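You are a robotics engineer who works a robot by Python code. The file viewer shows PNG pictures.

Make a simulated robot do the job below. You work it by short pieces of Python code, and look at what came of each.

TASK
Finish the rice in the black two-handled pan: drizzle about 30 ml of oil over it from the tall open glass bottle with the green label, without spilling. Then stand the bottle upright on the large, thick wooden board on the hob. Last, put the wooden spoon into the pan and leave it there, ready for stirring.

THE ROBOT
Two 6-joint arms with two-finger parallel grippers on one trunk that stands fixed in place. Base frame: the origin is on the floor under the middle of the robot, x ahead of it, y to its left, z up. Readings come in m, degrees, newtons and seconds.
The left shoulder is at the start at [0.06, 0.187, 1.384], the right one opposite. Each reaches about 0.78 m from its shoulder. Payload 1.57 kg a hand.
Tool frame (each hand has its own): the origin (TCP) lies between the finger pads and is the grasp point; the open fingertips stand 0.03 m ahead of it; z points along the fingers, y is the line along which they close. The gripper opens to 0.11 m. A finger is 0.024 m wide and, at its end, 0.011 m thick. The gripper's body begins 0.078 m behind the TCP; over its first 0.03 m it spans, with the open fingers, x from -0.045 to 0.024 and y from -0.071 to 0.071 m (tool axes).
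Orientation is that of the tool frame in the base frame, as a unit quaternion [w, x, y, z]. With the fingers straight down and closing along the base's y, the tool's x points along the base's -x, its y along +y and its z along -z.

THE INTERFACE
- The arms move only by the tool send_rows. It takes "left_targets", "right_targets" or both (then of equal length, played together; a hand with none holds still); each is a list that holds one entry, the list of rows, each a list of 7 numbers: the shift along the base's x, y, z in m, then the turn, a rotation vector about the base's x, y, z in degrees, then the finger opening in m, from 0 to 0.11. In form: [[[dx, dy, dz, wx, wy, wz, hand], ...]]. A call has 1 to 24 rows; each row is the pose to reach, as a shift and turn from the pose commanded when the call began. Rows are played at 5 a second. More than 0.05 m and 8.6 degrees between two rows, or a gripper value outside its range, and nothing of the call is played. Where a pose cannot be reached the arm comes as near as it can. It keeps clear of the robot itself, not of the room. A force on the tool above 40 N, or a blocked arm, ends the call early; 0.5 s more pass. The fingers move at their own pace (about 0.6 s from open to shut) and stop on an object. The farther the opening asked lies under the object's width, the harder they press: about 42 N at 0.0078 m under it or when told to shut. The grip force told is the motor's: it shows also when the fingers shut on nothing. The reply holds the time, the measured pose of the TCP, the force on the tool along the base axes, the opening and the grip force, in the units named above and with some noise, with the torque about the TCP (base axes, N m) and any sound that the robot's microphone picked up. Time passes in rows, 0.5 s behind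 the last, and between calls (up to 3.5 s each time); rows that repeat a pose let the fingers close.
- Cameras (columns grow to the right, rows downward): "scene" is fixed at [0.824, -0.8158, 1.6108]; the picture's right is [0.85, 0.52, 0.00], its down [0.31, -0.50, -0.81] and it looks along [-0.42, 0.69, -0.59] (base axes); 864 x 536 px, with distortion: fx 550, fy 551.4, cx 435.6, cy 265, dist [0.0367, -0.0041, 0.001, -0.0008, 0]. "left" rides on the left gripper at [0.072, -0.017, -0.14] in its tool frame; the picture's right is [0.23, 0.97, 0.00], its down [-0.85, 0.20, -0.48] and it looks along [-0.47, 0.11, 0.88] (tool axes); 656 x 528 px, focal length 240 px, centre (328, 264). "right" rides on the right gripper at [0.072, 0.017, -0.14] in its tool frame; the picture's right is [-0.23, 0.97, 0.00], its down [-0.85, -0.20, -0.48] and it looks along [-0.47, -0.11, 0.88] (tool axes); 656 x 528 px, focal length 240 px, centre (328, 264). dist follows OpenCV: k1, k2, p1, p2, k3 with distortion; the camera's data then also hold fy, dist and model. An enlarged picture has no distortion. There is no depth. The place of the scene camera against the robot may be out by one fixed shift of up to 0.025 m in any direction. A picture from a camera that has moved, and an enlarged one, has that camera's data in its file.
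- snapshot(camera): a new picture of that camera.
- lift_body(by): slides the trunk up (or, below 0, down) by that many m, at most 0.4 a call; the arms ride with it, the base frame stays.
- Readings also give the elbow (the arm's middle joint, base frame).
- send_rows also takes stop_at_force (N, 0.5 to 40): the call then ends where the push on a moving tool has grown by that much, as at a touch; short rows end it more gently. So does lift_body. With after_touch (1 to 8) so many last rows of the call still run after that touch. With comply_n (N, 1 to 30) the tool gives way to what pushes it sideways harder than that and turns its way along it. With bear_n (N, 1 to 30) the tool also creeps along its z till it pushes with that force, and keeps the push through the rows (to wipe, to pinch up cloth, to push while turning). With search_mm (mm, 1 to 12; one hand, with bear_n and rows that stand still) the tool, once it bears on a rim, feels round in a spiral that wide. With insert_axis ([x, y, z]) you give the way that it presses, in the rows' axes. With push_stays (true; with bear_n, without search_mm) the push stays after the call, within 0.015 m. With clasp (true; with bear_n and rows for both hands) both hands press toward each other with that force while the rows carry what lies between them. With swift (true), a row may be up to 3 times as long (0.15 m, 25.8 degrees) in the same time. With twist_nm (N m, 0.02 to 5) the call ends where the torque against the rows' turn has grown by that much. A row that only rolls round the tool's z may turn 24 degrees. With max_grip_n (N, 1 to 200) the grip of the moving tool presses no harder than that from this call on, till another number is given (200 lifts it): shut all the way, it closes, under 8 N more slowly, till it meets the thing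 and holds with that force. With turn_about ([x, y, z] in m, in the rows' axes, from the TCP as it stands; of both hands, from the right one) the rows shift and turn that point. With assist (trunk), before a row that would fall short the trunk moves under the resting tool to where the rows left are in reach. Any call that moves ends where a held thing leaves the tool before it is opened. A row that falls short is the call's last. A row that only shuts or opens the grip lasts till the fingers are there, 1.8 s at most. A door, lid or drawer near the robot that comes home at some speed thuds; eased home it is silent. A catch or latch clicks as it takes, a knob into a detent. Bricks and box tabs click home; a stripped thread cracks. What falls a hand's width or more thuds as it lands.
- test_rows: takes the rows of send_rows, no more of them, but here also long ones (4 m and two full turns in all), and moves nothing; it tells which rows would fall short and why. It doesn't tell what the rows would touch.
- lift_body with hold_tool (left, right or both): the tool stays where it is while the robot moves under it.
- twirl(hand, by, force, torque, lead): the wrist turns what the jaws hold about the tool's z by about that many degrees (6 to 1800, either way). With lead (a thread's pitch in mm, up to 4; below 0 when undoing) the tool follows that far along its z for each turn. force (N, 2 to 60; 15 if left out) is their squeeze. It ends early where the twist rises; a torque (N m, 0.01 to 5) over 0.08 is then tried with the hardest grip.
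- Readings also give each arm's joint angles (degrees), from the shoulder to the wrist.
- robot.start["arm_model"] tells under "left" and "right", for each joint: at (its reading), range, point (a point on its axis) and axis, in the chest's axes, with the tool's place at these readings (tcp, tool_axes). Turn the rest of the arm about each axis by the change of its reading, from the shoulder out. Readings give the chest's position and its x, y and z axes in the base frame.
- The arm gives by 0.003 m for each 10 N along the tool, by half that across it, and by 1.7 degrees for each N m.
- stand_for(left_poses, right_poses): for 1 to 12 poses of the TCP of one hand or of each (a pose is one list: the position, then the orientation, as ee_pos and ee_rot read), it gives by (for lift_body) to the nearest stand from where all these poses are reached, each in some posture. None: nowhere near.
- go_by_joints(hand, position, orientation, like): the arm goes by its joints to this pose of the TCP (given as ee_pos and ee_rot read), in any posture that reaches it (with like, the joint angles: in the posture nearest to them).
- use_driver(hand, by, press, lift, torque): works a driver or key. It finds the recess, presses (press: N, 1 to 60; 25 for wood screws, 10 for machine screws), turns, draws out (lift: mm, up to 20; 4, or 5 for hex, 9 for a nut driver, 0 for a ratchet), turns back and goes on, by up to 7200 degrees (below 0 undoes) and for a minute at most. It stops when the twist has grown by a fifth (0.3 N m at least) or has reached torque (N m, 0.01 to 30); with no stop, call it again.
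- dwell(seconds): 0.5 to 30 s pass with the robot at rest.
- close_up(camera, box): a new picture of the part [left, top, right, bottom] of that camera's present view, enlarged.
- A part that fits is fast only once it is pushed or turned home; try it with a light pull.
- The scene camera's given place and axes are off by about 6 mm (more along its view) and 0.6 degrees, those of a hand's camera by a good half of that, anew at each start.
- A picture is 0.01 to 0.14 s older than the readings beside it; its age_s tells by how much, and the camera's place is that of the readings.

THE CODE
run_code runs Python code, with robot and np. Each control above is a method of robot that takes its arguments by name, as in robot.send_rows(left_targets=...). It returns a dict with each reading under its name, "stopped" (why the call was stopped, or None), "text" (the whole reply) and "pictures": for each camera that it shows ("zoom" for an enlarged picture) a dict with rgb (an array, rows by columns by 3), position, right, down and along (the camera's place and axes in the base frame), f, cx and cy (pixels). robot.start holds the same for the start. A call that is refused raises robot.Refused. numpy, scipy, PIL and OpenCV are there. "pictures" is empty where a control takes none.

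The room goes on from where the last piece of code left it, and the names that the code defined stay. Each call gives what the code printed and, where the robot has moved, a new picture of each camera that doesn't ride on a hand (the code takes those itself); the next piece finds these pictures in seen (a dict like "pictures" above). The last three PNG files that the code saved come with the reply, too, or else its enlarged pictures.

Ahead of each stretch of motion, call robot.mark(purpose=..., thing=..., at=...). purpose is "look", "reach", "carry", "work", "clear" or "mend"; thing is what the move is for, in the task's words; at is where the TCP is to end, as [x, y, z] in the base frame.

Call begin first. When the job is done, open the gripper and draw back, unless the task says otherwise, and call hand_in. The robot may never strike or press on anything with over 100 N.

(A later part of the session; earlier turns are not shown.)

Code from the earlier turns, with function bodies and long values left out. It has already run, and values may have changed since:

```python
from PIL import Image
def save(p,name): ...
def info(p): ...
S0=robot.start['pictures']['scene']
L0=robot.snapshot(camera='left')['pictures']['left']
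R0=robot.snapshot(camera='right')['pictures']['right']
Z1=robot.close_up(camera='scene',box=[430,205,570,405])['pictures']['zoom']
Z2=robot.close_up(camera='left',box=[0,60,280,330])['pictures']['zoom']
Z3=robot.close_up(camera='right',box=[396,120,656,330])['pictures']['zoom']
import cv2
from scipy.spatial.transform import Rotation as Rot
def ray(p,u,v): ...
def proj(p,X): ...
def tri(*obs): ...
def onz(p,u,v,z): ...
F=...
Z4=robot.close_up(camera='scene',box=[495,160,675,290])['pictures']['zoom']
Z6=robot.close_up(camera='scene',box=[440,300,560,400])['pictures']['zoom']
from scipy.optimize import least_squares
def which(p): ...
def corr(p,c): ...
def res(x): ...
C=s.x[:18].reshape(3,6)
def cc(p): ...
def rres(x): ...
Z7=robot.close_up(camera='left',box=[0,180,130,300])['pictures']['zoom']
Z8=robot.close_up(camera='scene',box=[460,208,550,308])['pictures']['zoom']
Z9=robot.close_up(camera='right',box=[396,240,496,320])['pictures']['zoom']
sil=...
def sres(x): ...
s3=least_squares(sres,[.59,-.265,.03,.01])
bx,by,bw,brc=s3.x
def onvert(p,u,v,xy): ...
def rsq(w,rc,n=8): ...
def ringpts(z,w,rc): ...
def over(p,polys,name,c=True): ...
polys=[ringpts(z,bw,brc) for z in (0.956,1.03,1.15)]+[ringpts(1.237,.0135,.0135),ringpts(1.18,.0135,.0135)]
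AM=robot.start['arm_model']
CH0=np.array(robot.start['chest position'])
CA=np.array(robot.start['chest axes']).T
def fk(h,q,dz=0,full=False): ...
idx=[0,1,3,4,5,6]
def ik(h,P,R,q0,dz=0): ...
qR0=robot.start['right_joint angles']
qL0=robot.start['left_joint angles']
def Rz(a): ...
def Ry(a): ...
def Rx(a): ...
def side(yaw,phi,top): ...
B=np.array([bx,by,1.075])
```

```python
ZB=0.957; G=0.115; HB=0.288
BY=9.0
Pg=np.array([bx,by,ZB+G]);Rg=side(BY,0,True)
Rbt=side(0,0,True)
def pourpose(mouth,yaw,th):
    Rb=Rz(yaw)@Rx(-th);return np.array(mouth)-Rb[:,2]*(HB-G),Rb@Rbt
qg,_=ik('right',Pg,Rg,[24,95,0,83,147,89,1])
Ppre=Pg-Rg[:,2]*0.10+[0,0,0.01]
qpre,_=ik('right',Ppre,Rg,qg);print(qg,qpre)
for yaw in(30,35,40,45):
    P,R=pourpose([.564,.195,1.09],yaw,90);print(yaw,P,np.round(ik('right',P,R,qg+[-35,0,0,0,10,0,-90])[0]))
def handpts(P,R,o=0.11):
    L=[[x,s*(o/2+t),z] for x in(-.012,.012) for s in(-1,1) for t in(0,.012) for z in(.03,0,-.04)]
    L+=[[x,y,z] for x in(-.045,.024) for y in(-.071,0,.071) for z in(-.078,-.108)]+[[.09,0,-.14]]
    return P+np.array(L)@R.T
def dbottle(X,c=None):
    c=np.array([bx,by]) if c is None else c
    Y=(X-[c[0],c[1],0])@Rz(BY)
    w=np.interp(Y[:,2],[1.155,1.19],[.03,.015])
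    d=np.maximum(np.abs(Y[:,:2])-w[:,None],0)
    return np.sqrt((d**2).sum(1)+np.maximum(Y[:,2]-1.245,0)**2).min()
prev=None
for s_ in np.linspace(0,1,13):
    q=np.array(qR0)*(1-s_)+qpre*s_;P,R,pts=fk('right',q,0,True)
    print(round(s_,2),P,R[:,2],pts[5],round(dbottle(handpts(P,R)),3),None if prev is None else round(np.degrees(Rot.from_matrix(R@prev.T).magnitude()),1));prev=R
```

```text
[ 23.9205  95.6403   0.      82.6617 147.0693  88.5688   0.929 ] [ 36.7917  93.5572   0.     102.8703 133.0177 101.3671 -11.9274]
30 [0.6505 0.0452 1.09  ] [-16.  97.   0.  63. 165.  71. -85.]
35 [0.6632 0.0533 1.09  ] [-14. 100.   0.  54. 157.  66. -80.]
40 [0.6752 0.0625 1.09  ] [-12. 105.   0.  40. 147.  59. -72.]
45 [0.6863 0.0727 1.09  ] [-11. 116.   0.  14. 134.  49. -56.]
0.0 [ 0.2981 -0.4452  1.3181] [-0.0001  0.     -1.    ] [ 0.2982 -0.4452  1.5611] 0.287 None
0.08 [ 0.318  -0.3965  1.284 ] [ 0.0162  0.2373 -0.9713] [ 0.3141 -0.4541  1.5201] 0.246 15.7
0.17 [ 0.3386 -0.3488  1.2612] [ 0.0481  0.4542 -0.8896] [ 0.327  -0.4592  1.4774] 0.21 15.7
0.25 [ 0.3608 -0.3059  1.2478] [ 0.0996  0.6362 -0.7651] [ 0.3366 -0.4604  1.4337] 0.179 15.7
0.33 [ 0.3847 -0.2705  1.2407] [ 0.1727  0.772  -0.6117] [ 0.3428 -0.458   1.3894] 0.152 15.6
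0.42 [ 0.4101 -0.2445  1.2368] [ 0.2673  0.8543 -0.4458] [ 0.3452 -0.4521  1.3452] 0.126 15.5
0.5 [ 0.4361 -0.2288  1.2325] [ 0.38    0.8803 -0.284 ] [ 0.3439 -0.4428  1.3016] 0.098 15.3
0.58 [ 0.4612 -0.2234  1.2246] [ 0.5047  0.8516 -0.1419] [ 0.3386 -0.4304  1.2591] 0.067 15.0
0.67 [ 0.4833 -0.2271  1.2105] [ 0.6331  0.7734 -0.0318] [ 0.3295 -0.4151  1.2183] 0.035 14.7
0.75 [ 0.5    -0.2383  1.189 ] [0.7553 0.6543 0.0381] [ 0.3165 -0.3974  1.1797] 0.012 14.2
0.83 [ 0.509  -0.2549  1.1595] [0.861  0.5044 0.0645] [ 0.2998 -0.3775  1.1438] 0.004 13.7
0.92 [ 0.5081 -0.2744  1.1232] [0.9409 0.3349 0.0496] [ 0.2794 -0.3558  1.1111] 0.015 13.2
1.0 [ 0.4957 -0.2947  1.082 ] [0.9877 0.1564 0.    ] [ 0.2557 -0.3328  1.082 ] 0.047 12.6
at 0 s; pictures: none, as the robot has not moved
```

```python
from scipy.spatial.transform import Slerp
def q2R(q):return Rot.from_quat([q[1],q[2],q[3],q[0]]).as_matrix()
RD=np.diag([-1.,1,-1])
cmd={'right':[np.array(robot.start['right_ee_pos']),RD.copy()],'left':[np.array(robot.start['left_ee_pos']),RD.copy()]}
def rows(h,poses):
    P0,R0_=cmd[h]
    return [[[*map(float,P-P0),*map(float,np.degrees(Rot.from_matrix(R@R0_.T).as_rotvec())),float(o)] for P,R,o in poses]]
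def test(right=None,left=None):
    kw={}
    if right:kw['right_targets']=rows('right',right)
    if left:kw['left_targets']=rows('left',left)
    print(robot.test_rows(**kw)['text'])
def go(right=None,left=None,quiet=False,**kw):
    if right:kw['right_targets']=rows('right',right)
    if left:kw['left_targets']=rows('left',left)
    r=robot.send_rows(**kw)
    for h,ps in(('right',right),('left',left)):
        if ps:
            if r['stopped']:cmd[h]=[np.array(r[h+'_ee_pos']),q2R(r[h+'_ee_rot'])]
            else:cmd[h]=[np.array(ps[-1][0]),ps[-1][1].copy()]
            if not quiet:print(h,'err',np.array(r[h+'_ee_pos'])-ps[-1][0],np.degrees(Rot.from_matrix(q2R(r[h+'_ee_rot'])@ps[-1][1].T).as_rotvec()))
    if not quiet:print(r['text'])
    return r
def ease(n,a=2,b=2):
    v=np.ones(n)
    for i in range(a):v[i]=min(v[i],(i+1)/(a+1))
    for i in range(b):v[-1-i]=min(v[-1-i],(i+1)/(b+1))
    return np.cumsum(v)/v.sum()
def sl(Ra,Rb,s):return Rot.from_rotvec(Rot.from_matrix(Rb@Ra.T).as_rotvec()*s).as_matrix()@Ra
Ppre=Pg-Rg[:,2]*0.11+[0,0,0.008]
qpre,_=ik('right',Ppre,Rg,qg)
ss=np.linspace(0,1,201);FK=[fk('right',np.array(qR0)*(1-s_)+qpre*s_) for s_ in ss]
ang=np.r_[0,np.cumsum([Rot.from_matrix(FK[i+1][1]@FK[i][1].T).magnitude() for i in range(200)])]
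path=[]
for e in ease(24):
    s_=np.interp(e*ang[-1],ang,ss);P,R=fk('right',np.array(qR0)*(1-s_)+qpre*s_)
    Pl=cmd['right'][0]*(1-s_)+Ppre*s_
    P=Pl+(P-Pl)*[0.1,0.45,0.3]
    path.append((P,R,0.11))
path[-1]=(Ppre,Rg,0.11)
def check(h,path,q,c=None):
    Pp,Rp=cmd[h]
    for P,R,o in path:
        q,e=ik(h,P,R,q);pts=fk(h,q,0,True)[2]
        print(P,np.round(q[idx]),round(e,4),'wrist',np.round(pts[5],2),'db',round(dbottle(handpts(P,R,o),c),3),'step',round(np.linalg.norm(P-Pp),3),round(np.degrees(Rot.from_matrix(R@Rp.T).magnitude()),1));Pp,Rp=P,R
    return q
check('right',path,qR0)
PL=np.array([0.39,0.43,1.22]);RL=Rz(-50)@Ry(-20)@RD
lpath=[(cmd['left'][0]*(1-e)+PL*e,sl(RD,RL,e),0.11) for e in ease(24,4,6)]
check('left',lpath[3::4],qL0)
test(path,lpath)
```

```text
[ 0.3011 -0.4416  1.3122] [ 48.  18. 100.   2.  63. -47.] 0.0 wrist [ 0.3  -0.45  1.55] db 0.281 step 0.007 2.7
[ 0.3065 -0.4318  1.3037] [ 48.  21.  98.   5.  66. -47.] 0.0 wrist [ 0.31 -0.46  1.54] db 0.27 step 0.014 5.4
[ 0.3147 -0.417   1.2918] [ 49.  25.  96.  10.  70. -46.] 0.0 wrist [ 0.31 -0.48  1.53] db 0.254 step 0.021 8.0
[ 0.3229 -0.4024  1.2808] [ 50.  29.  94.  15.  73. -45.] 0.0 wrist [ 0.32 -0.49  1.51] db 0.238 step 0.02 8.0
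[ 0.3311 -0.3882  1.2707] [ 50.  33.  92.  20.  76. -43.] 0.0 wrist [ 0.32 -0.5   1.49] db 0.223 step 0.019 8.0
[ 0.3394 -0.3746  1.2612] [ 51.  37.  91.  25.  79. -41.] 0.0 wrist [ 0.32 -0.51  1.46] db 0.208 step 0.019 8.0
[ 0.3477 -0.3616  1.2524] [ 52.  41.  90.  29.  81. -39.] 0.0 wrist [ 0.32 -0.52  1.44] db 0.194 step 0.018 8.0
[ 0.3561 -0.3496  1.2441] [ 52.  45.  89.  34.  83. -37.] 0.0 wrist [ 0.32 -0.53  1.41] db 0.18 step 0.017 8.0
[ 0.3645 -0.3386  1.2361] [ 53.  49.  89.  38.  85. -35.] 0.0 wrist [ 0.32 -0.53  1.38] db 0.166 step 0.016 8.0
[ 0.3731 -0.3287  1.2283] [ 53.  53.  88.  43.  86. -33.] 0.0 wrist [ 0.32 -0.53  1.35] db 0.152 step 0.015 8.0
[ 0.3817 -0.3199  1.2205] [ 53.  57.  89.  48.  87. -31.] 0.0 wrist [ 0.31 -0.53  1.32] db 0.139 step 0.015 8.0
[ 0.3905 -0.3124  1.2126] [ 54.  61.  89.  52.  88. -29.] 0.0 wrist [ 0.31 -0.53  1.29] db 0.127 step 0.014 8.0
[ 0.3993 -0.3062  1.2044] [ 54.  64.  90.  57.  89. -27.] 0.0 wrist [ 0.3  -0.52  1.27] db 0.116 step 0.014 8.0
[ 0.4081 -0.3011  1.1958] [ 54.  68.  90.  62.  90. -26.] 0.0 wrist [ 0.29 -0.51  1.24] db 0.106 step 0.013 8.0
[ 0.417  -0.2973  1.1866] [ 54.  72.  91.  68.  90. -24.] 0.0 wrist [ 0.29 -0.5   1.21] db 0.097 step 0.013 8.0
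[ 0.4259 -0.2946  1.1766] [ 54.  75.  93.  73.  91. -23.] 0.0 wrist [ 0.28 -0.49  1.19] db 0.089 step 0.014 8.0
[ 0.4348 -0.2929  1.1659] [ 54.  78.  94.  79.  92. -22.] 0.0 wrist [ 0.27 -0.47  1.16] db 0.082 step 0.014 8.0
[ 0.4436 -0.2921  1.1541] [ 53.  81.  96.  86.  92. -21.] 0.0 wrist [ 0.26 -0.45  1.14] db 0.069 step 0.015 8.0
[ 0.4524 -0.2921  1.1414] [ 52.  84.  97.  93.  94. -21.] 0.0 wrist [ 0.25 -0.43  1.13] db 0.057 step 0.015 8.0
[ 0.461  -0.2927  1.1276] [ 50.  87.  99. 101.  95. -20.] 0.0 wrist [ 0.25 -0.41  1.11] db 0.055 step 0.016 8.0
[ 0.4695 -0.2938  1.1127] [ 47.  90. 101. 109.  97. -19.] 0.0 wrist [ 0.25 -0.39  1.1 ] db 0.055 step 0.017 8.0
[ 0.4778 -0.295   1.0968] [ 44.  92. 102. 119.  99. -17.] 0.0 wrist [ 0.24 -0.36  1.09] db 0.055 step 0.018 8.0
[ 0.4832 -0.2958  1.0857] [ 40.  94. 103. 127. 101. -15.] 0.0 wrist [ 0.24 -0.34  1.08] db 0.055 step 0.012 5.4
[ 0.4858 -0.2962  1.08  ] [ 39.  94. 104. 131. 102. -13.] 0.0 wrist [ 0.25 -0.33  1.08] db 0.056 step 0.006 2.7
[0.4334 0.1495 1.2391] [ -5.  26. 105.   1.  46.  -1.] 0.0 wrist [0.43 0.15 1.48] db 0.367 step 0.033 5.6
[0.4232 0.2155 1.2346] [  7.  23. 113.   7.  39. -28.] 0.0 wrist [0.4  0.23 1.48] db 0.436 step 0.067 11.3
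[0.413  0.2815 1.2301] [ 21.  24. 114.  15.  38. -59.] 0.0 wrist [0.38 0.31 1.47] db 0.508 step 0.067 11.3
[0.4028 0.3475 1.2256] [ 34.  28. 109.  22.  42. -87.] 0.0 wrist [0.36 0.39 1.46] db 0.584 step 0.067 11.3
[0.3936 0.4064 1.2216] [  44.   34.   99.   25.   50. -107.] 0.0 wrist [0.34 0.46 1.45] db 0.649 step 0.06 10.1
[0.39 0.43 1.22] [  48.   38.   94.   25.   54. -113.] 0.0 wrist [0.34 0.49 1.45] db 0.675 step 0.024 4.0
every row is in reach
at 0 s; pictures: scene
```

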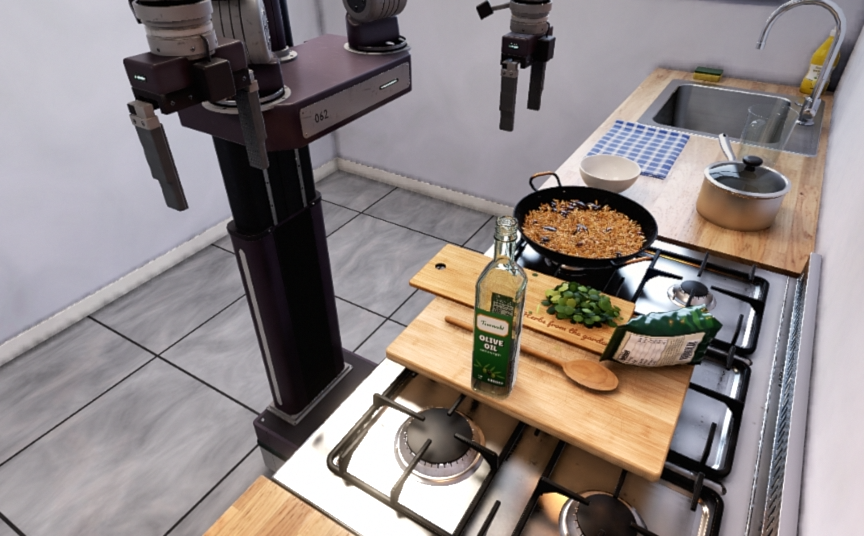

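```python
LV0=robot.close_up(camera='scene',box=[465,325,535,400])['pictures']['zoom']
robot.mark(purpose='reach',thing='tall open glass bottle with the green label',at=[float(v) for v in Pg])
r=go(path,lpath)
R1=robot.snapshot(camera='right')['pictures']['right'];save(R1,'R1.png')
L1=robot.snapshot(camera='left')['pictures']['left'];save(L1,'L1.png')
over(R1,[ringpts(z,bw,brc) for z in (0.957,1.035,1.15)]+[ringpts(1.245,.0135,.0135)],'o1.png',False)
```

```text
right err [0.0009 0.0007 0.0014] [-0.0808 -0.0064  0.164 ]
left err [-0.0022  0.0016  0.0012] [-0.0528  0.06   -0.0197]
clock: 6.0
left_ee_pos: [0.3878, 0.4316, 1.2212]
left_ee_rot: [0.157, 0.416, 0.892, -0.074]
left_contact_force: [-0.3, 0.1, 0.4]
left_torque: [0.0, 0.02, -0.02]
left_opening: 0.1101
left_gripper_force: 0.1
left_joint angles: [48.3, 37.4, 0.0, 93.6, 24.5, 54.6, -113.6]
left_elbow: [0.1923, 0.3391, 1.5901]
right_ee_pos: [0.4867, -0.2955, 1.0814]
right_ee_rot: [-0.056, 0.705, 0.057, 0.705]
right_contact_force: [-0.1, -0.3, 0.1]
right_torque: [-0.03, 0.01, 0.02]
right_opening: 0.1101
right_gripper_force: 0.1
right_joint angles: [38.2, 93.8, 0.0, 104.7, 131.3, 102.5, -13.9]
right_elbow: [0.2803, -0.3602, 1.3332]
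left joints allow a turn about the tool's z of: [60.0, -280.0]
right joints allow a turn about the tool's z of: [180.0, -150.0]
trunk travel left (down, up): [-0.912, 0.078]
chest position: [0.0031, -0.0005, 1.3835]
chest axes: [[1.0, 0.0, -0.0011], [0.0, 1.0, -0.0002], [0.0011, 0.0002, 1.0]]
at 6 s; pictures: scene, R1.png, L1.png, o1.png
```

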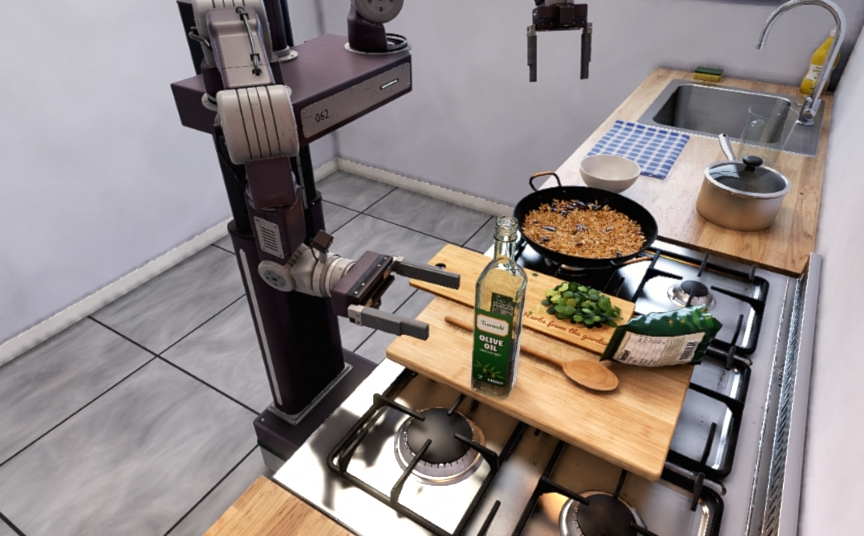

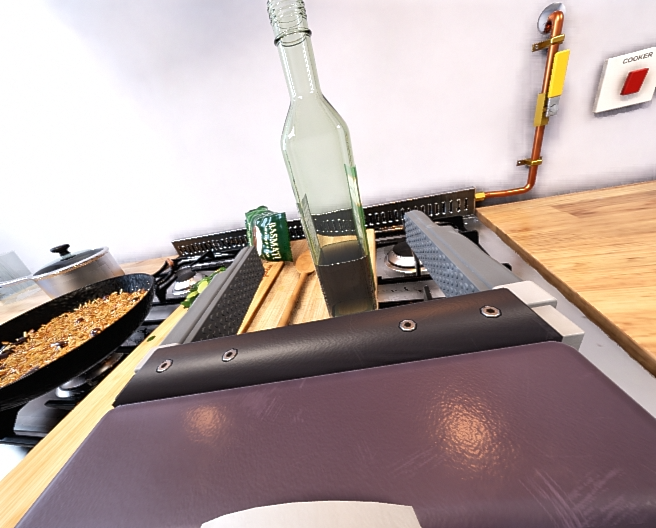

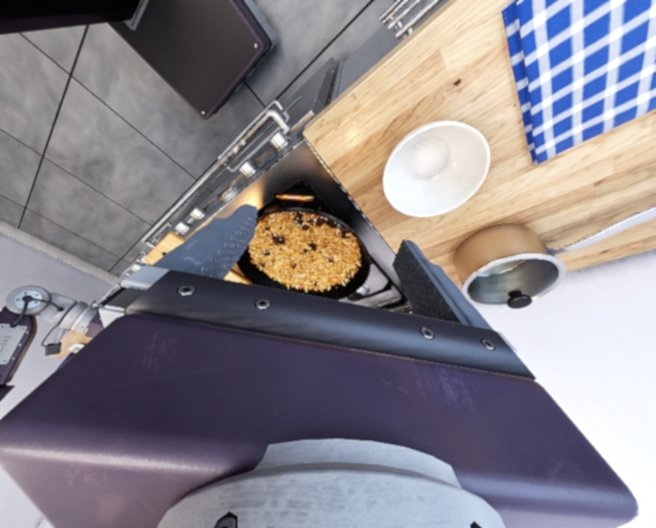

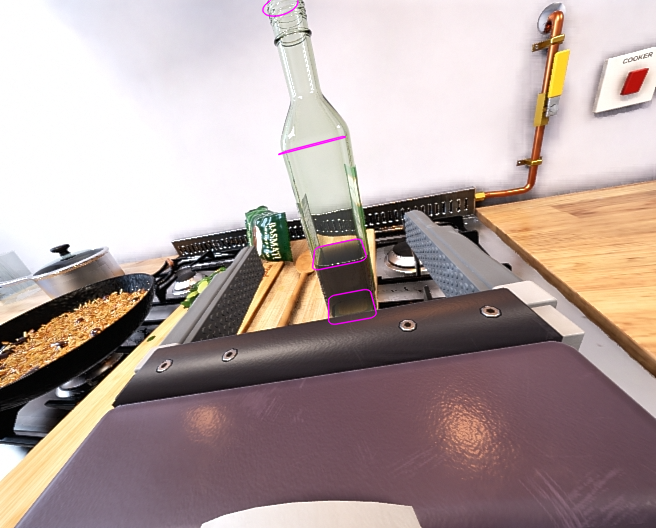

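```python
rpre=r
A1=robot.close_up(camera='right',box=[285,215,410,325])['pictures']['zoom'];save(A1,'A1.png')
A2=robot.close_up(camera='right',box=[215,0,415,165])['pictures']['zoom'];save(A2,'A2.png')
save(LV0,'LV0.png');print(info(A1),info(A2),info(LV0))
```

```text
{'position': array([ 0.3503, -0.3339,  1.1554]), 'right': array([ 0.152 , -0.9624, -0.2254]), 'down': array([-0.5027,  0.121 , -0.8559]), 'along': array([ 0.851 ,  0.2434, -0.4654]), 'f': 1152.5, 'cx': 234.4, 'cy': 235.2, 'age_s': 0.121} {'position': array([ 0.3503, -0.3339,  1.1554]), 'right': array([ 0.152 , -0.9624, -0.2254]), 'down': array([-0.5027,  0.121 , -0.8559]), 'along': array([ 0.851 ,  0.2434, -0.4654]), 'f': 768.3, 'cx': 369.6, 'cy': 844.8, 'age_s': 0.121} {'position': array([ 0.824 , -0.8158,  1.6108]), 'right': array([0.8537, 0.5208, 0.    ]), 'down': array([ 0.3057, -0.501 , -0.8096]), 'along': array([-0.4216,  0.6912, -0.5869]), 'f': 3963.7, 'cx': -31.5, 'cy': -430.3, 'age_s': 0.115}
at 6 s; pictures: A1.png, A2.png, LV0.png
```

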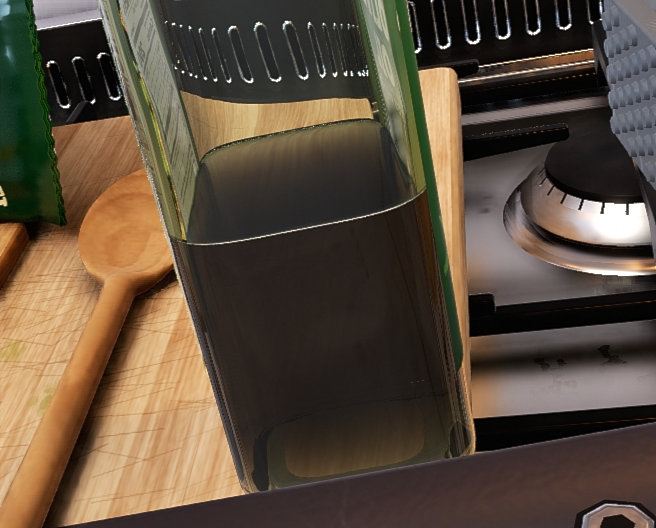

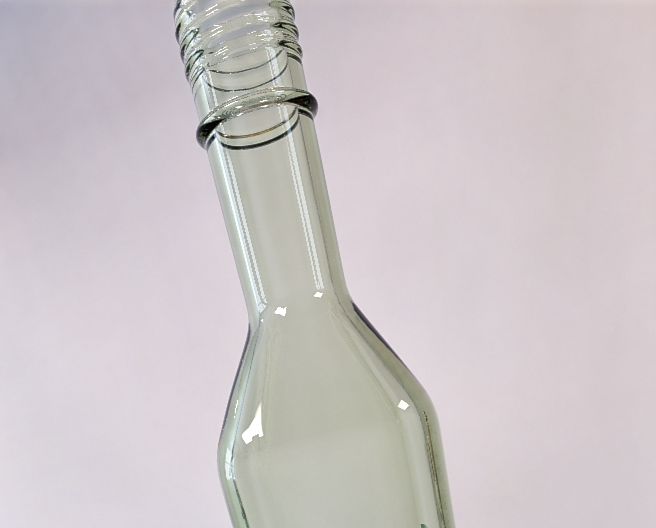

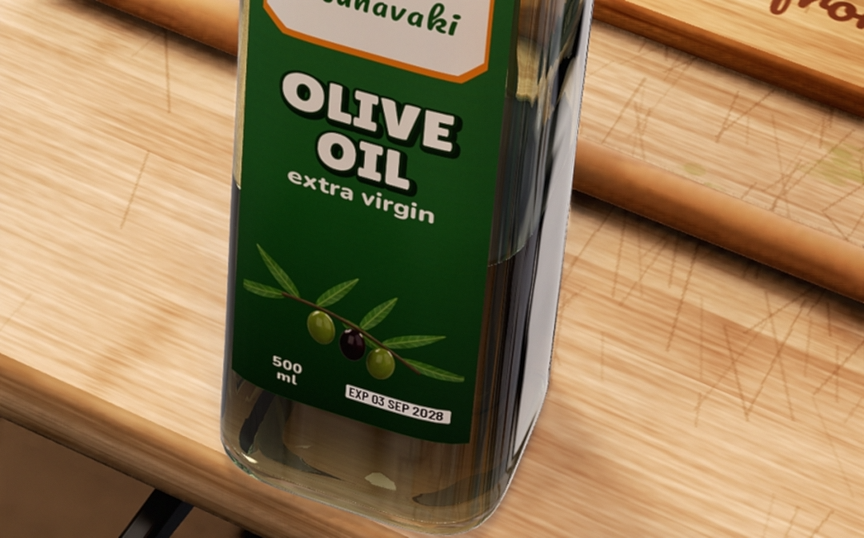

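```python
def camR(p):return np.array([p['right'],p['down'],p['along']]).T
def which(p):
    P=p['position']
    return 0 if P[1]<-0.8 else (2 if p.get('h')=='r' or P[1]<0 else 1)
def corr2(p,C):
    w=which(p);c=C[w]
    if w:
        T=camR(p)@camR(L0 if w==1 else R0).T;c=np.r_[T@c[:3],T@c[3:]]
    return corr(p,c)
F['bead']=[(A2,257,119),(Z8,435,152)]
F['spoonneck']=[(A1,119,288),(Z1,603,430)]
F.pop('ol1',None)
keys=list(F)
sil2=sil+[(A1,[(99,0),(170,238),(243,487),(441,230),(474,430)]),(A2,[(228,510),(450,510)])]
def supp(n,yaw,w,pw):
    e1=np.array([np.cos(yaw),np.sin(yaw)]);e2=np.array([-e1[1],e1[0]]);qq=pw/(pw-1)
    return w*(abs(n@e1)**qq+abs(n@e2)**qq)**(1/qq)
def res2(x):
    c=x[:18].reshape(3,6);cx,cy,w,pw=x[18:22];X=x[22:].reshape(-1,3);r=[]
    for i,k in enumerate(keys):
        for p,u,v in F[k]:r+=list((proj(corr2(p,c),X[i])[0]-[u,v])/(5. if k=='spoonneck' else 2.))
    r+=list((X[keys.index('bead')][:2]-[cx,cy])/0.0003)
    for p,pts in sil2:
        for u,v in pts:
            o,d=ray(corr2(p,c),u,v);n=np.array([-d[1],d[0]]);n/=np.linalg.norm(n)
            r.append((abs(n@(np.array([cx,cy])-o[:2]))-supp(n,np.radians(9.05),w,pw))/0.0007)
    sg=np.array([[.012]*3+[.008]*3,[.003]*3+[.005]*3,[.003]*3+[.005]*3])
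    return np.r_[r,(c/sg).ravel()]
s=least_squares(res2,np.r_[C.ravel(),bx,by,.03,5,np.concatenate([tri(*F[k])[0] for k in keys])],x_scale='jac')
C=s.x[:18].reshape(3,6);print(C,s.cost,s.x[18:22])
for k,X in zip(keys,s.x[22:].reshape(-1,3)):print(k,X)
def cc(p):return corr2(p,C)
bx,by,bw,bp=s.x[18:22];cxy=np.array([bx,by])
print('mouth',onvert(Z8,442,78,cxy))
for u,v in [(196,133),(318,104),(207,152),(316,125),(248,322),(351,300),(233,385),(385,343),(221,440),(419,387),(218,470),(438,420),(228,510),(450,510)]:
    P=onvert(A2,u,v,cxy);print((u,v),round(P[2],4),round(np.linalg.norm(P[:2]-cxy),4))
e1=Rz(9.05)[:,0]
o,d=ray(cc(A1),305,229);t=((np.r_[cxy,0]-e1*(bw-.002))-o)@e1/(d@e1);print('level',o+t*d)
s2=least_squares(rres,[.56,.2,1,.14]);print('pan',s2.x)
```

```text
[[-0.0004  0.0032 -0.0088 -0.0063  0.0024  0.0043]
 [ 0.0015 -0.0009  0.0021 -0.0012 -0.0034  0.0003]
 [-0.0002 -0.0008 -0.0004 -0.0059  0.0018  0.001 ]] 10.394773659545068 [ 0.5956 -0.2802  0.031   4.4319]
hole [ 0.3759 -0.074   0.9677]
spoon end [ 0.4617 -0.1968  0.965 ]
thin c1 [ 0.3495 -0.1469  0.9661]
thin c2 [0.3464 0.0032 0.9655]
leaf [ 0.5449 -0.0078  0.971 ]
thick c [ 0.4123 -0.3077  0.9587]
ol2 [0.5775 0.1514 0.959 ]
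ol3 [0.4977 0.1815 0.9534]
ol4 [0.5009 0.255  0.9566]
ol5 [0.6571 0.1525 0.9615]
ol6 [0.611  0.2381 0.9581]
riv1 [0.44   0.2583 0.9801]
riv2 [0.4818 0.3086 0.9814]
ol7 [0.5084 0.1255 0.9603]
bead [ 0.5956 -0.2804  1.2269]
spoonneck [ 0.6738 -0.1937  0.9643]
mouth [ 0.5956 -0.2802  1.2468]
(196, 133) 1.2274 0.0149
(318, 104) 1.2262 0.0158
(207, 152) 1.2234 0.0134
(316, 125) 1.2226 0.0143
(248, 322) 1.1876 0.0139
(351, 300) 1.1863 0.0143
(233, 385) 1.1745 0.0222
(385, 343) 1.1748 0.0211
(221, 440) 1.1624 0.0296
(419, 387) 1.1625 0.0281
(218, 470) 1.1553 0.0328
(438, 420) 1.1534 0.0318
(228, 510) 1.1446 0.0332
(450, 510) 1.1296 0.031
level [ 0.5671 -0.2857  1.0369]
pan [0.5645 0.1976 0.9936 0.1469]
at 6 s; pictures: none, as the robot has not moved
```

```python
ZB=0.958;HB=0.289;G=0.115
Pg=np.array([bx-0.0008,by-0.0007,ZB+G-0.001])
ap=[(Ppre+(Pg-Ppre)*e,Rg,0.11-0.025*e**2) for e in ease(7,1,3)]+[(Pg,Rg,0.0)]
r=go(ap)
R2=robot.snapshot(camera='right')['pictures']['right'];save(R2,'R2.png')
```

```text
right err [0.002  0.0005 0.0008] [-0.0064  0.0808  0.0897]
clock: 8.8
left_ee_pos: [0.3877, 0.4317, 1.2208]
left_ee_rot: [0.157, 0.416, 0.892, -0.074]
left_contact_force: [-1.2, -0.7, 1.1]
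left_torque: [0.01, -0.03, 0.0]
left_opening: 0.1101
left_gripper_force: 0.1
left_joint angles: [48.3, 37.3, 0.0, 93.8, 24.6, 54.5, -113.7]
left_elbow: [0.1907, 0.3347, 1.5922]
right_ee_pos: [0.5968, -0.2804, 1.0728]
right_ee_rot: [-0.056, 0.705, 0.056, 0.704]
right_contact_force: [0.5, 0.3, 2.9]
right_torque: [0.05, 0.0, 0.03]
right_opening: 0.0617
right_gripper_force: 42.3
right_joint angles: [24.0, 95.0, 0.0, 83.4, 146.8, 88.7, 0.9]
right_elbow: [0.3168, -0.3033, 1.3269]
right joints allow a turn about the tool's z of: [170.0, -170.0]
trunk travel left (down, up): [-0.912, 0.078]
chest position: [0.0019, 0.0005, 1.3832]
chest axes: [[1.0, 0.0001, -0.0014], [-0.0001, 1.0, -0.0007], [0.0014, 0.0007, 1.0]]
at 9 s; pictures: scene, R2.png
```

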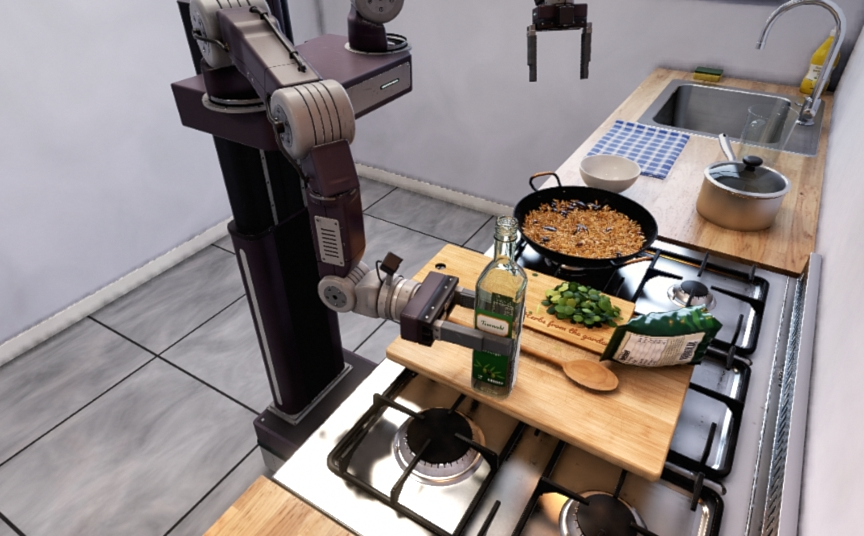

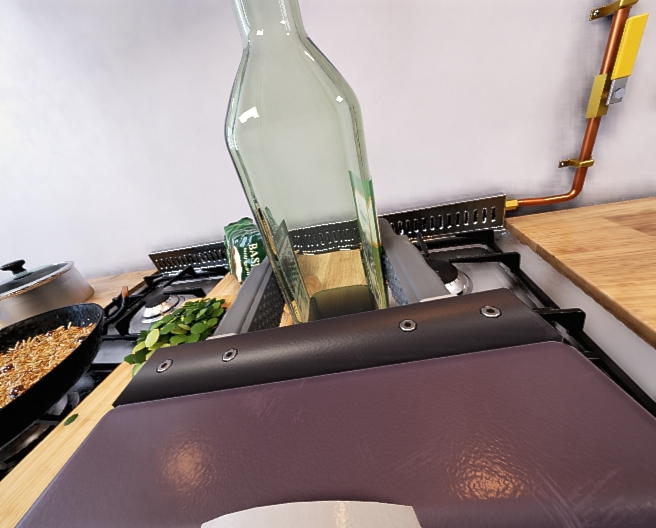

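```python
rgrasp=r
A3=robot.close_up(camera='right',box=[0,195,300,420])['pictures']['zoom'];save(A3,'A3.png')
A4=robot.close_up(camera='scene',box=[530,260,740,390])['pictures']['zoom'];save(A4,'A4.png')
def inner(wall=0.0025,base=0.007,rn=0.0105,dx=0.001):
    g=np.arange(-.031+dx/2,.031,dx);zs=np.arange(base+dx/2,HB,dx)
    X,Y,Z=np.meshgrid(g,g,zs,indexing='ij')
    rs=np.random.RandomState(0);Y=Y+rs.uniform(-dx/2,dx/2,Y.shape);Z=Z+rs.uniform(-dx/2,dx/2,Y.shape);X=X+rs.uniform(-dx/2,dx/2,Y.shape)
    w=np.interp(Z,[0,.188,.196,.2045,.2167,.229,1],[.031-wall,.031-wall,.0303-wall,.0278-wall,.0212-wall*1.2,rn,rn])
    n=np.interp(Z,[.188,.229],[4.4,2])
    m=(np.abs(X/w)**n+np.abs(Y/w)**n)<=1
    return np.c_[X[m],Y[m],Z[m]],dx**3*1e6
VP,dv=inner();print('cap',len(VP)*dv,'V0',(VP[:,2]<.079).sum()*dv, 'ml/mm',((VP[:,2]<.079)&(VP[:,2]>.069)).sum()*dv/10)
V0=(VP[:,2]<.079).sum()*dv
for th in (70,75,80,84,86,87,88,89,89.5,90,90.5,91,92,93):
    t=np.radians(th);h=VP[:,2]*np.cos(t)-VP[:,1]*np.sin(t)
    lip=HB*np.cos(t)-.0105*np.sin(t);nb=.229*np.cos(t)-.0105*np.sin(t)
    lv=np.partition(h,int(V0/dv))[int(V0/dv)]
    print(th,round((h<lip).sum()*dv),round((h<max(lip,nb)).sum()*dv),'head mm',round((lv-lip)*1000,1))
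```

```text
cap 647.28 V0 219.413 ml/mm 3.0477
70 633 633 head mm -62.0
75 606 606 head mm -44.9
80 539 539 head mm -28.6
84 411 411 head mm -15.9
86 336 336 head mm -9.6
87 299 299 head mm -6.5
88 261 261 head mm -3.4
89 224 224 head mm -0.3
89.5 205 205 head mm 1.1
90 187 187 head mm 2.6
90.5 168 175 head mm 4.1
91 150 163 head mm 5.5
92 114 139 head mm 8.3
93 79 115 head mm 11.2
at 9 s; pictures: A3.png, A4.png
```

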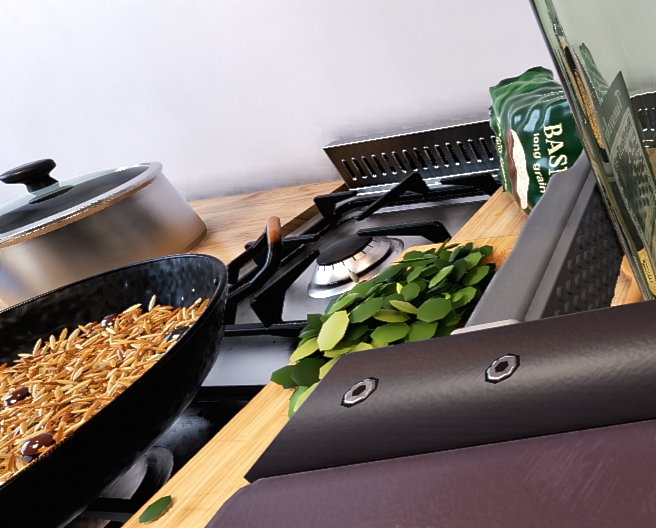

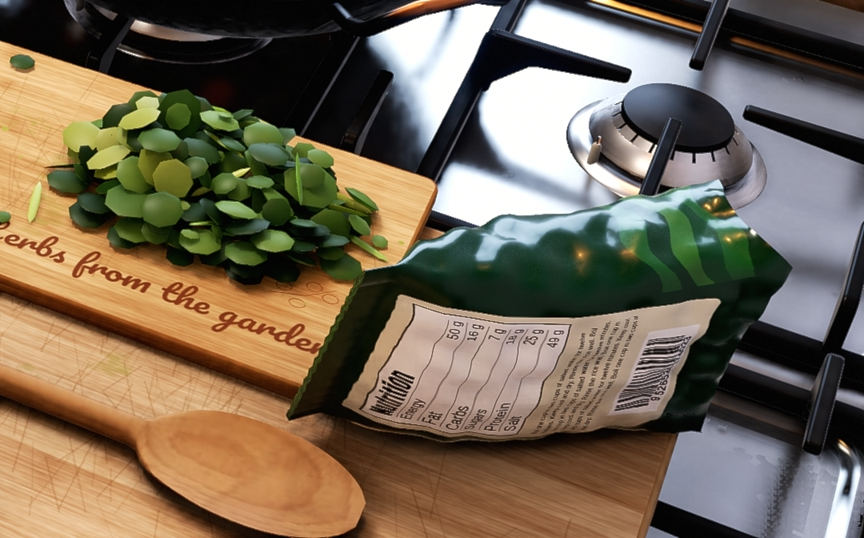

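```python
print(tri((cc(A4),718,181),(cc(A3),490,88)),tri((cc(A4),792,266),(cc(A3),545,67)))
pb=onz(cc(A4),288,417,.96);print(pb,onvert(A4,363,272,pb[:2]),[onz(cc(A4),363,272,z) for z in(1.02,1.04,1.06)])
print('handle',tri((cc(A3),273,230),(cc(Z4),650,414)))
print('herb top',onvert(A3,405,265,np.array([.65,-.05])))
MY=38.;MOUTH=np.array([0.560,0.190,1.092])
Pe,Re=pourpose(MOUTH,MY,90);print(Pe,ik('right',Pe,Re,[-14,100,0,54,157,66,-80]))
def bpts(P,R):
    Rb=R@Rbt.T
    L=[[sx*.029,sy*.029,z-G] for sx in(-1,1) for sy in(-1,1) for z in(0,.06,.115,.19)]
    return P+np.array(L)@Rb.T, P+Rb[:,2]*(HB-G)
from scipy.interpolate import PchipInterpolator as PC
P0=cmd['right'][0]
tk=[0,2,5,10,15,20,24]
K=np.array([[*P0,9,0],[P0[0],P0[1],P0[2]+.022,9,0],[.597,-.255,1.145,11,2],[.62,-.13,1.17,22,24],[.648,-.01,1.15,32,52],[.663,.045,1.115,37,74],[Pe[0],Pe[1],1.098,MY,82]])
f=PC(tk,K)
carry=[(f(t)[:3],Rz(f(t)[3])@Rx(-f(t)[4])@Rbt,0.0) for t in range(1,25)]
q=check('right',carry,r['right_joint angles'])
for P,R,o in carry[::2]:
    b,m=bpts(P,R);hp=handpts(P,R,.062);print('low bottle',b[b[:,2].argmin()],'maxx',b[b[:,0].argmax()],'mouth',m,'low hand',hp[hp[:,2].argmin()])
test(carry)
```

```text
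(array([ 0.831 , -0.0349,  1.043 ]), [array([ 0.0002, -0.0005, -0.0006]), array([-0.0002,  0.0005,  0.0006])]) (array([ 0.8626, -0.0714,  1.0435]), [array([ 0.0001, -0.0004, -0.0005]), array([-0.0001,  0.0004,  0.0005])])
[ 0.7181 -0.151   0.96  ] [ 0.7313 -0.1492  1.0399] [array([ 0.728 , -0.1257,  1.02  ]), array([ 0.7313, -0.1493,  1.04  ]), array([ 0.7346, -0.1729,  1.06  ])]
handle (array([0.7041, 0.0873, 1.0049]), [array([-0.0001,  0.0001,  0.0001]), array([ 0.0001, -0.0001, -0.0001])])
herb top [ 0.6613 -0.0588  0.9958]
[0.6671 0.0529 1.092 ] (array([-12.2166, 101.1309,   0.    ,  49.8487, 151.0828,  64.0925, -76.4275]), np.float64(4.461876358489256e-16))
[ 0.5948 -0.2809  1.0819] [ 24.  94.  85. 147.  89.   1.] 0.0 wrist [ 0.35 -0.32  1.08] db 0.0 step 0.01 0.0
[ 0.5948 -0.2809  1.094 ] [ 24.  91.  88. 147.  89.   1.] 0.0 wrist [ 0.35 -0.32  1.09] db 0.0 step 0.012 0.0
[ 0.5951 -0.2769  1.1113] [ 24.  88.  92. 147.  90.  -0.] 0.0 wrist [ 0.36 -0.32  1.11] db 0.0 step 0.018 0.4
[ 0.5959 -0.2672  1.1311] [ 23.  84.  96. 147.  90.  -1.] 0.0 wrist [ 0.36 -0.31  1.13] db 0.0 step 0.022 1.0
[ 0.597 -0.255  1.145] [ 21.  81. 100. 148.  90.  -2.] 0.0 wrist [ 0.36 -0.3   1.15] db 0.0 step 0.019 1.4
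[ 0.5993 -0.238   1.1528] [ 19.  79. 101. 149.  90.  -4.] 0.0 wrist [ 0.36 -0.29  1.15] db 0.0 step 0.019 2.6
[ 0.6035 -0.2139  1.1596] [ 16.  78. 102. 149.  90.  -8.] 0.0 wrist [ 0.37 -0.28  1.16] db 0.017 step 0.025 4.5
[ 0.6088 -0.1857  1.1651] [ 13.  77. 102. 150.  89. -13.] 0.0 wrist [ 0.38 -0.26  1.17] db 0.008 step 0.029 5.7
[ 0.6146 -0.1567  1.1687] [  9.  76. 101. 151.  88. -18.] 0.0 wrist [ 0.39 -0.24  1.17] db 0.0 step 0.03 6.1
[ 0.62 -0.13  1.17] [  6.  76. 100. 152.  86. -22.] 0.0 wrist [ 0.39 -0.22  1.17] db 0.014 step 0.027 5.8
[ 0.6255 -0.1043  1.1687] [  3.  77.  97. 153.  85. -27.] 0.0 wrist [ 0.4  -0.2   1.17] db 0.034 step 0.026 5.7
[ 0.6316 -0.0774  1.1654] [ -0.  78.  94. 154.  83. -32.] 0.0 wrist [ 0.41 -0.19  1.17] db 0.058 step 0.028 6.2
[ 0.6378 -0.0513  1.1607] [ -3.  80.  90. 154.  81. -37.] 0.0 wrist [ 0.42 -0.17  1.16] db 0.083 step 0.027 6.3
[ 0.6434 -0.0282  1.1553] [ -5.  81.  86. 154.  79. -41.] 0.0 wrist [ 0.43 -0.15  1.16] db 0.105 step 0.024 6.1
[ 0.648 -0.01   1.15 ] [ -7.  83.  82. 154.  76. -46.] 0.0 wrist [ 0.44 -0.14  1.15] db 0.124 step 0.02 5.5
[0.6518 0.0049 1.1439] [ -8.  85.  78. 154.  75. -50.] 0.0 wrist [ 0.45 -0.13  1.14] db 0.14 step 0.016 5.2
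[0.6554 0.0187 1.1365] [-10.  87.  74. 154.  73. -54.] 0.0 wrist [ 0.46 -0.12  1.14] db 0.154 step 0.016 5.1
[0.6585 0.0305 1.1287] [-11.  90.  69. 154.  71. -57.] 0.0 wrist [ 0.46 -0.11  1.13] db 0.167 step 0.015 4.8
[0.6611 0.0396 1.1212] [-11.  92.  65. 153.  69. -61.] 0.0 wrist [ 0.47 -0.1   1.12] db 0.177 step 0.012 4.2
[0.663 0.045 1.115] [-12.  94.  61. 153.  68. -63.] 0.0 wrist [ 0.47 -0.1   1.12] db 0.183 step 0.008 3.3
[0.6645 0.0481 1.11  ] [-12.  96.  59. 152.  67. -65.] 0.0 wrist [ 0.47 -0.1   1.11] db 0.187 step 0.006 2.6
[0.6657 0.0506 1.1054] [-12.  97.  56. 152.  66. -67.] 0.0 wrist [ 0.47 -0.1   1.11] db 0.19 step 0.005 2.3
[0.6667 0.0523 1.1014] [-12.  99.  54. 151.  65. -68.] 0.0 wrist [ 0.48 -0.1   1.1 ] db 0.192 step 0.004 1.9
[0.6671 0.0529 1.098 ] [-12. 100.  52. 151.  65. -69.] 0.0 wrist [ 0.48 -0.1   1.1 ] db 0.193 step 0.003 1.3
low bottle [ 0.5707 -0.3141  0.9669] maxx [ 0.628  -0.305   0.9669] mouth [ 0.5948 -0.2809  1.2559] low hand [ 0.5066 -0.223   1.0369]
low bottle [ 0.5619 -0.2535  0.9961] maxx [ 0.6285 -0.3014  0.9964] mouth [ 0.595  -0.2761  1.2853] low hand [ 0.5067 -0.2197  1.0659]
low bottle [ 0.5638 -0.236   1.0291] maxx [ 0.6318 -0.2819  1.0311] mouth [ 0.5958 -0.249   1.3189] low hand [ 0.5072 -0.2018  1.0975]
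low bottle [ 0.5724 -0.2092  1.0417] maxx [ 0.6429 -0.2502  1.0499] mouth [ 0.5973 -0.19    1.3319] low hand [ 0.4829 -0.1792  1.105 ]
low bottle [ 0.5904 -0.1754  1.0505] maxx [ 0.6636 -0.2076  1.0691] mouth [ 0.5958 -0.1041  1.3335] low hand [ 0.5233 -0.1333  1.1033]
low bottle [ 0.6117 -0.1444  1.0542] maxx [ 0.6854 -0.1668  1.0826] mouth [ 0.5907 -0.0266  1.3205] low hand [ 0.5106 -0.1121  1.0948]
low bottle [ 0.6378 -0.1122  1.0549] maxx [ 0.7097 -0.123   1.0929] mouth [0.5833 0.0489 1.2921] low hand [ 0.5577 -0.0674  1.0802]
low bottle [ 0.662  -0.0871  1.0563] maxx [ 0.7301 -0.0866  1.1021] mouth [0.5753 0.1063 1.2571] low hand [ 0.5775 -0.0443  1.0663]
low bottle [ 0.6813 -0.0702  1.0569] maxx [ 0.7445 -0.0598  1.1081] mouth [0.5683 0.1452 1.2182] low hand [ 0.5947 -0.0308  1.0527]
low bottle [ 0.6966 -0.0573  1.0559] maxx [ 0.7546 -0.0382  1.1107] mouth [0.5635 0.1718 1.1785] low hand [ 0.6097 -0.0221  1.0393]
low bottle [ 0.7052 -0.0531  1.0551] maxx [ 0.7595 -0.0286  1.1115] mouth [0.5617 0.1826 1.1503] low hand [ 0.6191 -0.021   1.0305]
low bottle [ 0.7107 -0.0514  1.0542] maxx [ 0.7622 -0.0231  1.1115] mouth [0.5611 0.1877 1.1294] low hand [ 0.6254 -0.0217  1.0241]
every row is in reach
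at 9 s; pictures: scene
```

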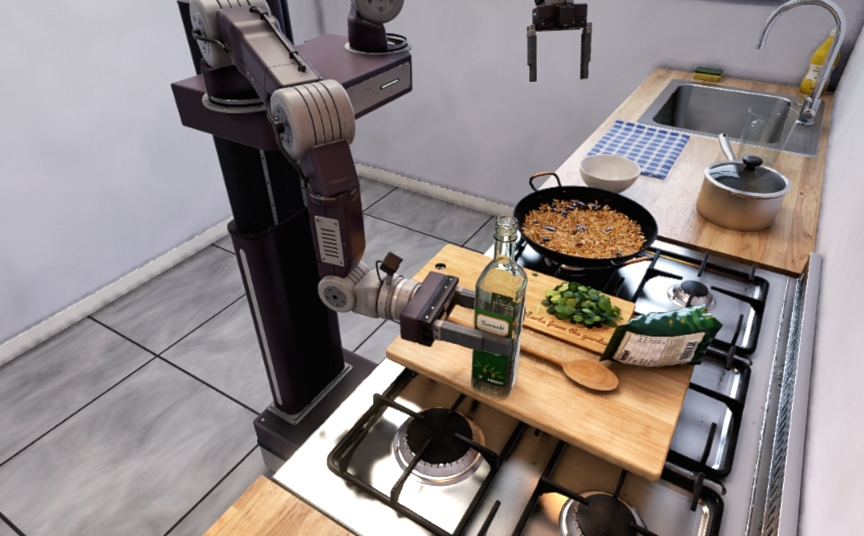

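```python
robot.mark(purpose='carry',thing='oil bottle, to over the rice in the black two-handled pan',at=[float(v) for v in carry[-1][0]])
r=go(carry)
w0=robot.dwell(seconds=2.0);print(w0['text']);print(w0['right_contact_force'],w0['right_torque'])
R3=robot.snapshot(camera='right')['pictures']['right'];save(R3,'R3.png')
B1=robot.close_up(camera='scene',box=[500,120,740,300])['pictures']['zoom'];save(B1,'B1.png')
L3=robot.snapshot(camera='left')['pictures']['left'];save(L3,'L3.png')
```

```text
right err [0.0002 0.0012 0.0028] [-0.0005  0.2101  0.1171]
clock: 14.8
left_ee_pos: [0.3886, 0.4325, 1.22]
left_ee_rot: [0.157, 0.416, 0.892, -0.074]
left_contact_force: [0.1, -0.1, 0.1]
left_torque: [-0.03, -0.01, 0.02]
left_opening: 0.1101
left_gripper_force: 0.2
left_joint angles: [48.4, 37.1, 0.0, 94.1, 24.6, 54.4, -113.8]
left_elbow: [0.1924, 0.3372, 1.5899]
right_ee_pos: [0.6673, 0.0541, 1.1008]
right_ee_rot: [0.263, 0.354, 0.613, 0.655]
right_contact_force: [0.4, -0.3, -4.8]
right_torque: [0.04, 0.05, -0.02]
right_opening: 0.0617
right_gripper_force: 42.6
right_joint angles: [-12.3, 98.0, 0.0, 54.6, 151.4, 65.6, -69.3]
right_elbow: [0.3346, -0.1264, 1.3068]
right joints allow a turn about the tool's z of: [240.0, -100.0]
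trunk travel left (down, up): [-0.912, 0.078]
chest position: [0.0039, 0.0019, 1.3836]
chest axes: [[1.0, 0.0, -0.0024], [0.0, 1.0, -0.0013], [0.0024, 0.0013, 1.0]]
clock: 16.8
left_ee_pos: [0.3886, 0.4326, 1.22]
left_ee_rot: [0.157, 0.416, 0.892, -0.074]
left_contact_force: [-0.7, -0.5, 0.4]
left_mean force: [-0.17, -0.02, 0.07]
left_torque: [0.0, -0.02, 0.02]
left_opening: 0.1101
left_gripper_force: 0.2
left_joint angles: [48.4, 37.1, 0.0, 94.1, 24.6, 54.4, -113.8]
left_elbow: [0.1924, 0.3372, 1.5899]
right_ee_pos: [0.6672, 0.0542, 1.1005]
right_ee_rot: [0.263, 0.354, 0.613, 0.655]
right_contact_force: [-0.4, 0.0, -5.3]
right_mean force: [-0.18, 0.05, -5.18]
right_torque: [0.03, 0.03, -0.05]
right_opening: 0.0617
right_gripper_force: 42.2
right_joint angles: [-12.3, 98.1, 0.0, 54.6, 151.5, 65.6, -69.3]
right_elbow: [0.3346, -0.1264, 1.3068]
trunk travel left (down, up): [-0.912, 0.078]
chest position: [0.0039, 0.0019, 1.3836]
chest axes: [[1.0, 0.0, -0.0024], [0.0, 1.0, -0.0013], [0.0024, 0.0013, 1.0]]
[-0.4, 0.0, -5.3] [0.03, 0.03, -0.05]
at 17 s; pictures: scene, R3.png, B1.png, L3.png
```

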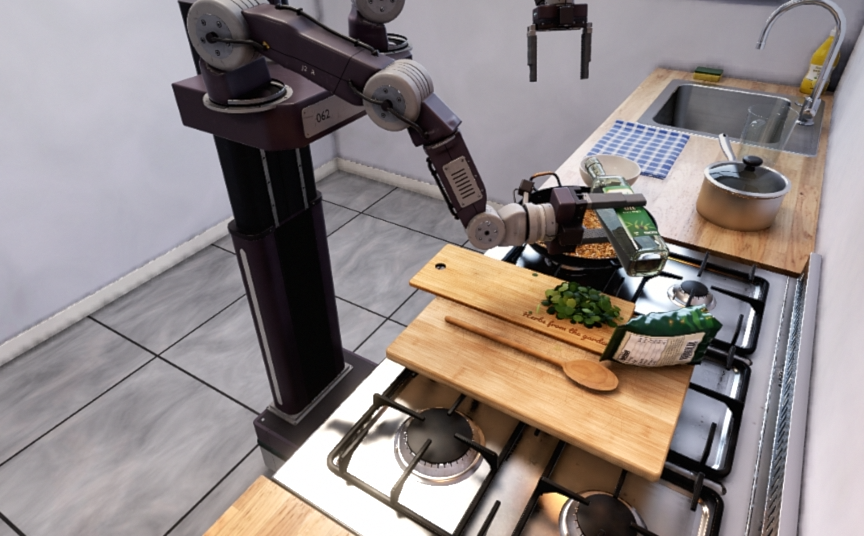

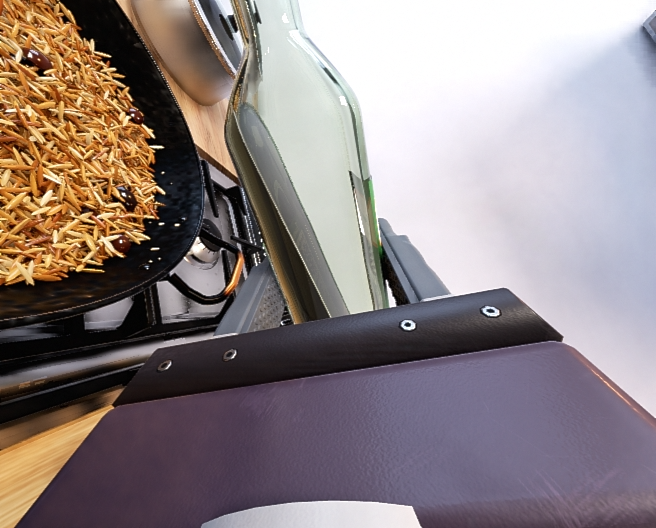

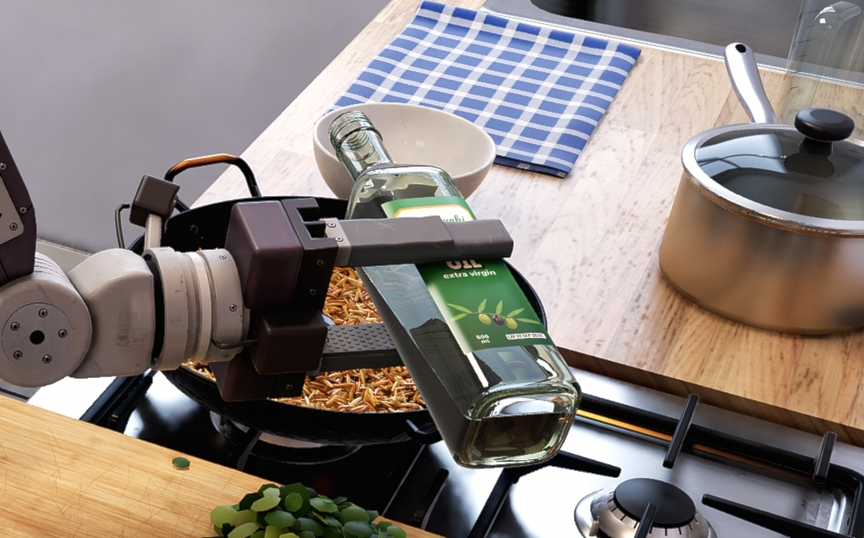

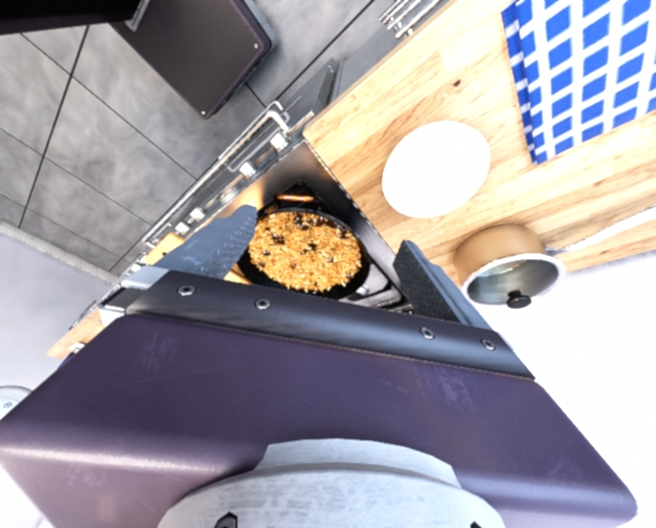

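```python
BOX=[205,100,385,330]
B2=robot.close_up(camera='right',box=BOX)['pictures']['zoom'];save(B2,'B2.png')
B3=robot.close_up(camera='right',box=[245,215,365,325])['pictures']['zoom'];save(B3,'B3.png')
B4=robot.close_up(camera='right',box=[200,0,380,160])['pictures']['zoom'];save(B4,'B4.png')
print(info(B2),info(B3))
```

```text
{'position': array([0.5132, 0.0215, 1.1279]), 'right': array([ 0.2252, -0.2839,  0.932 ]), 'down': array([ 0.1283, -0.9396, -0.3172]), 'along': array([ 0.9658,  0.1911, -0.1752]), 'f': 551.2, 'cx': 403.8, 'cy': 376.5, 'age_s': 0.124} {'position': array([0.5132, 0.0215, 1.1279]), 'right': array([ 0.2252, -0.2839,  0.932 ]), 'down': array([ 0.1283, -0.9396, -0.3172]), 'along': array([ 0.9658,  0.1911, -0.1752]), 'f': 1152.5, 'cx': 438.4, 'cy': 235.2, 'age_s': 0.124}
at 17 s; pictures: B2.png, B3.png, B4.png
```

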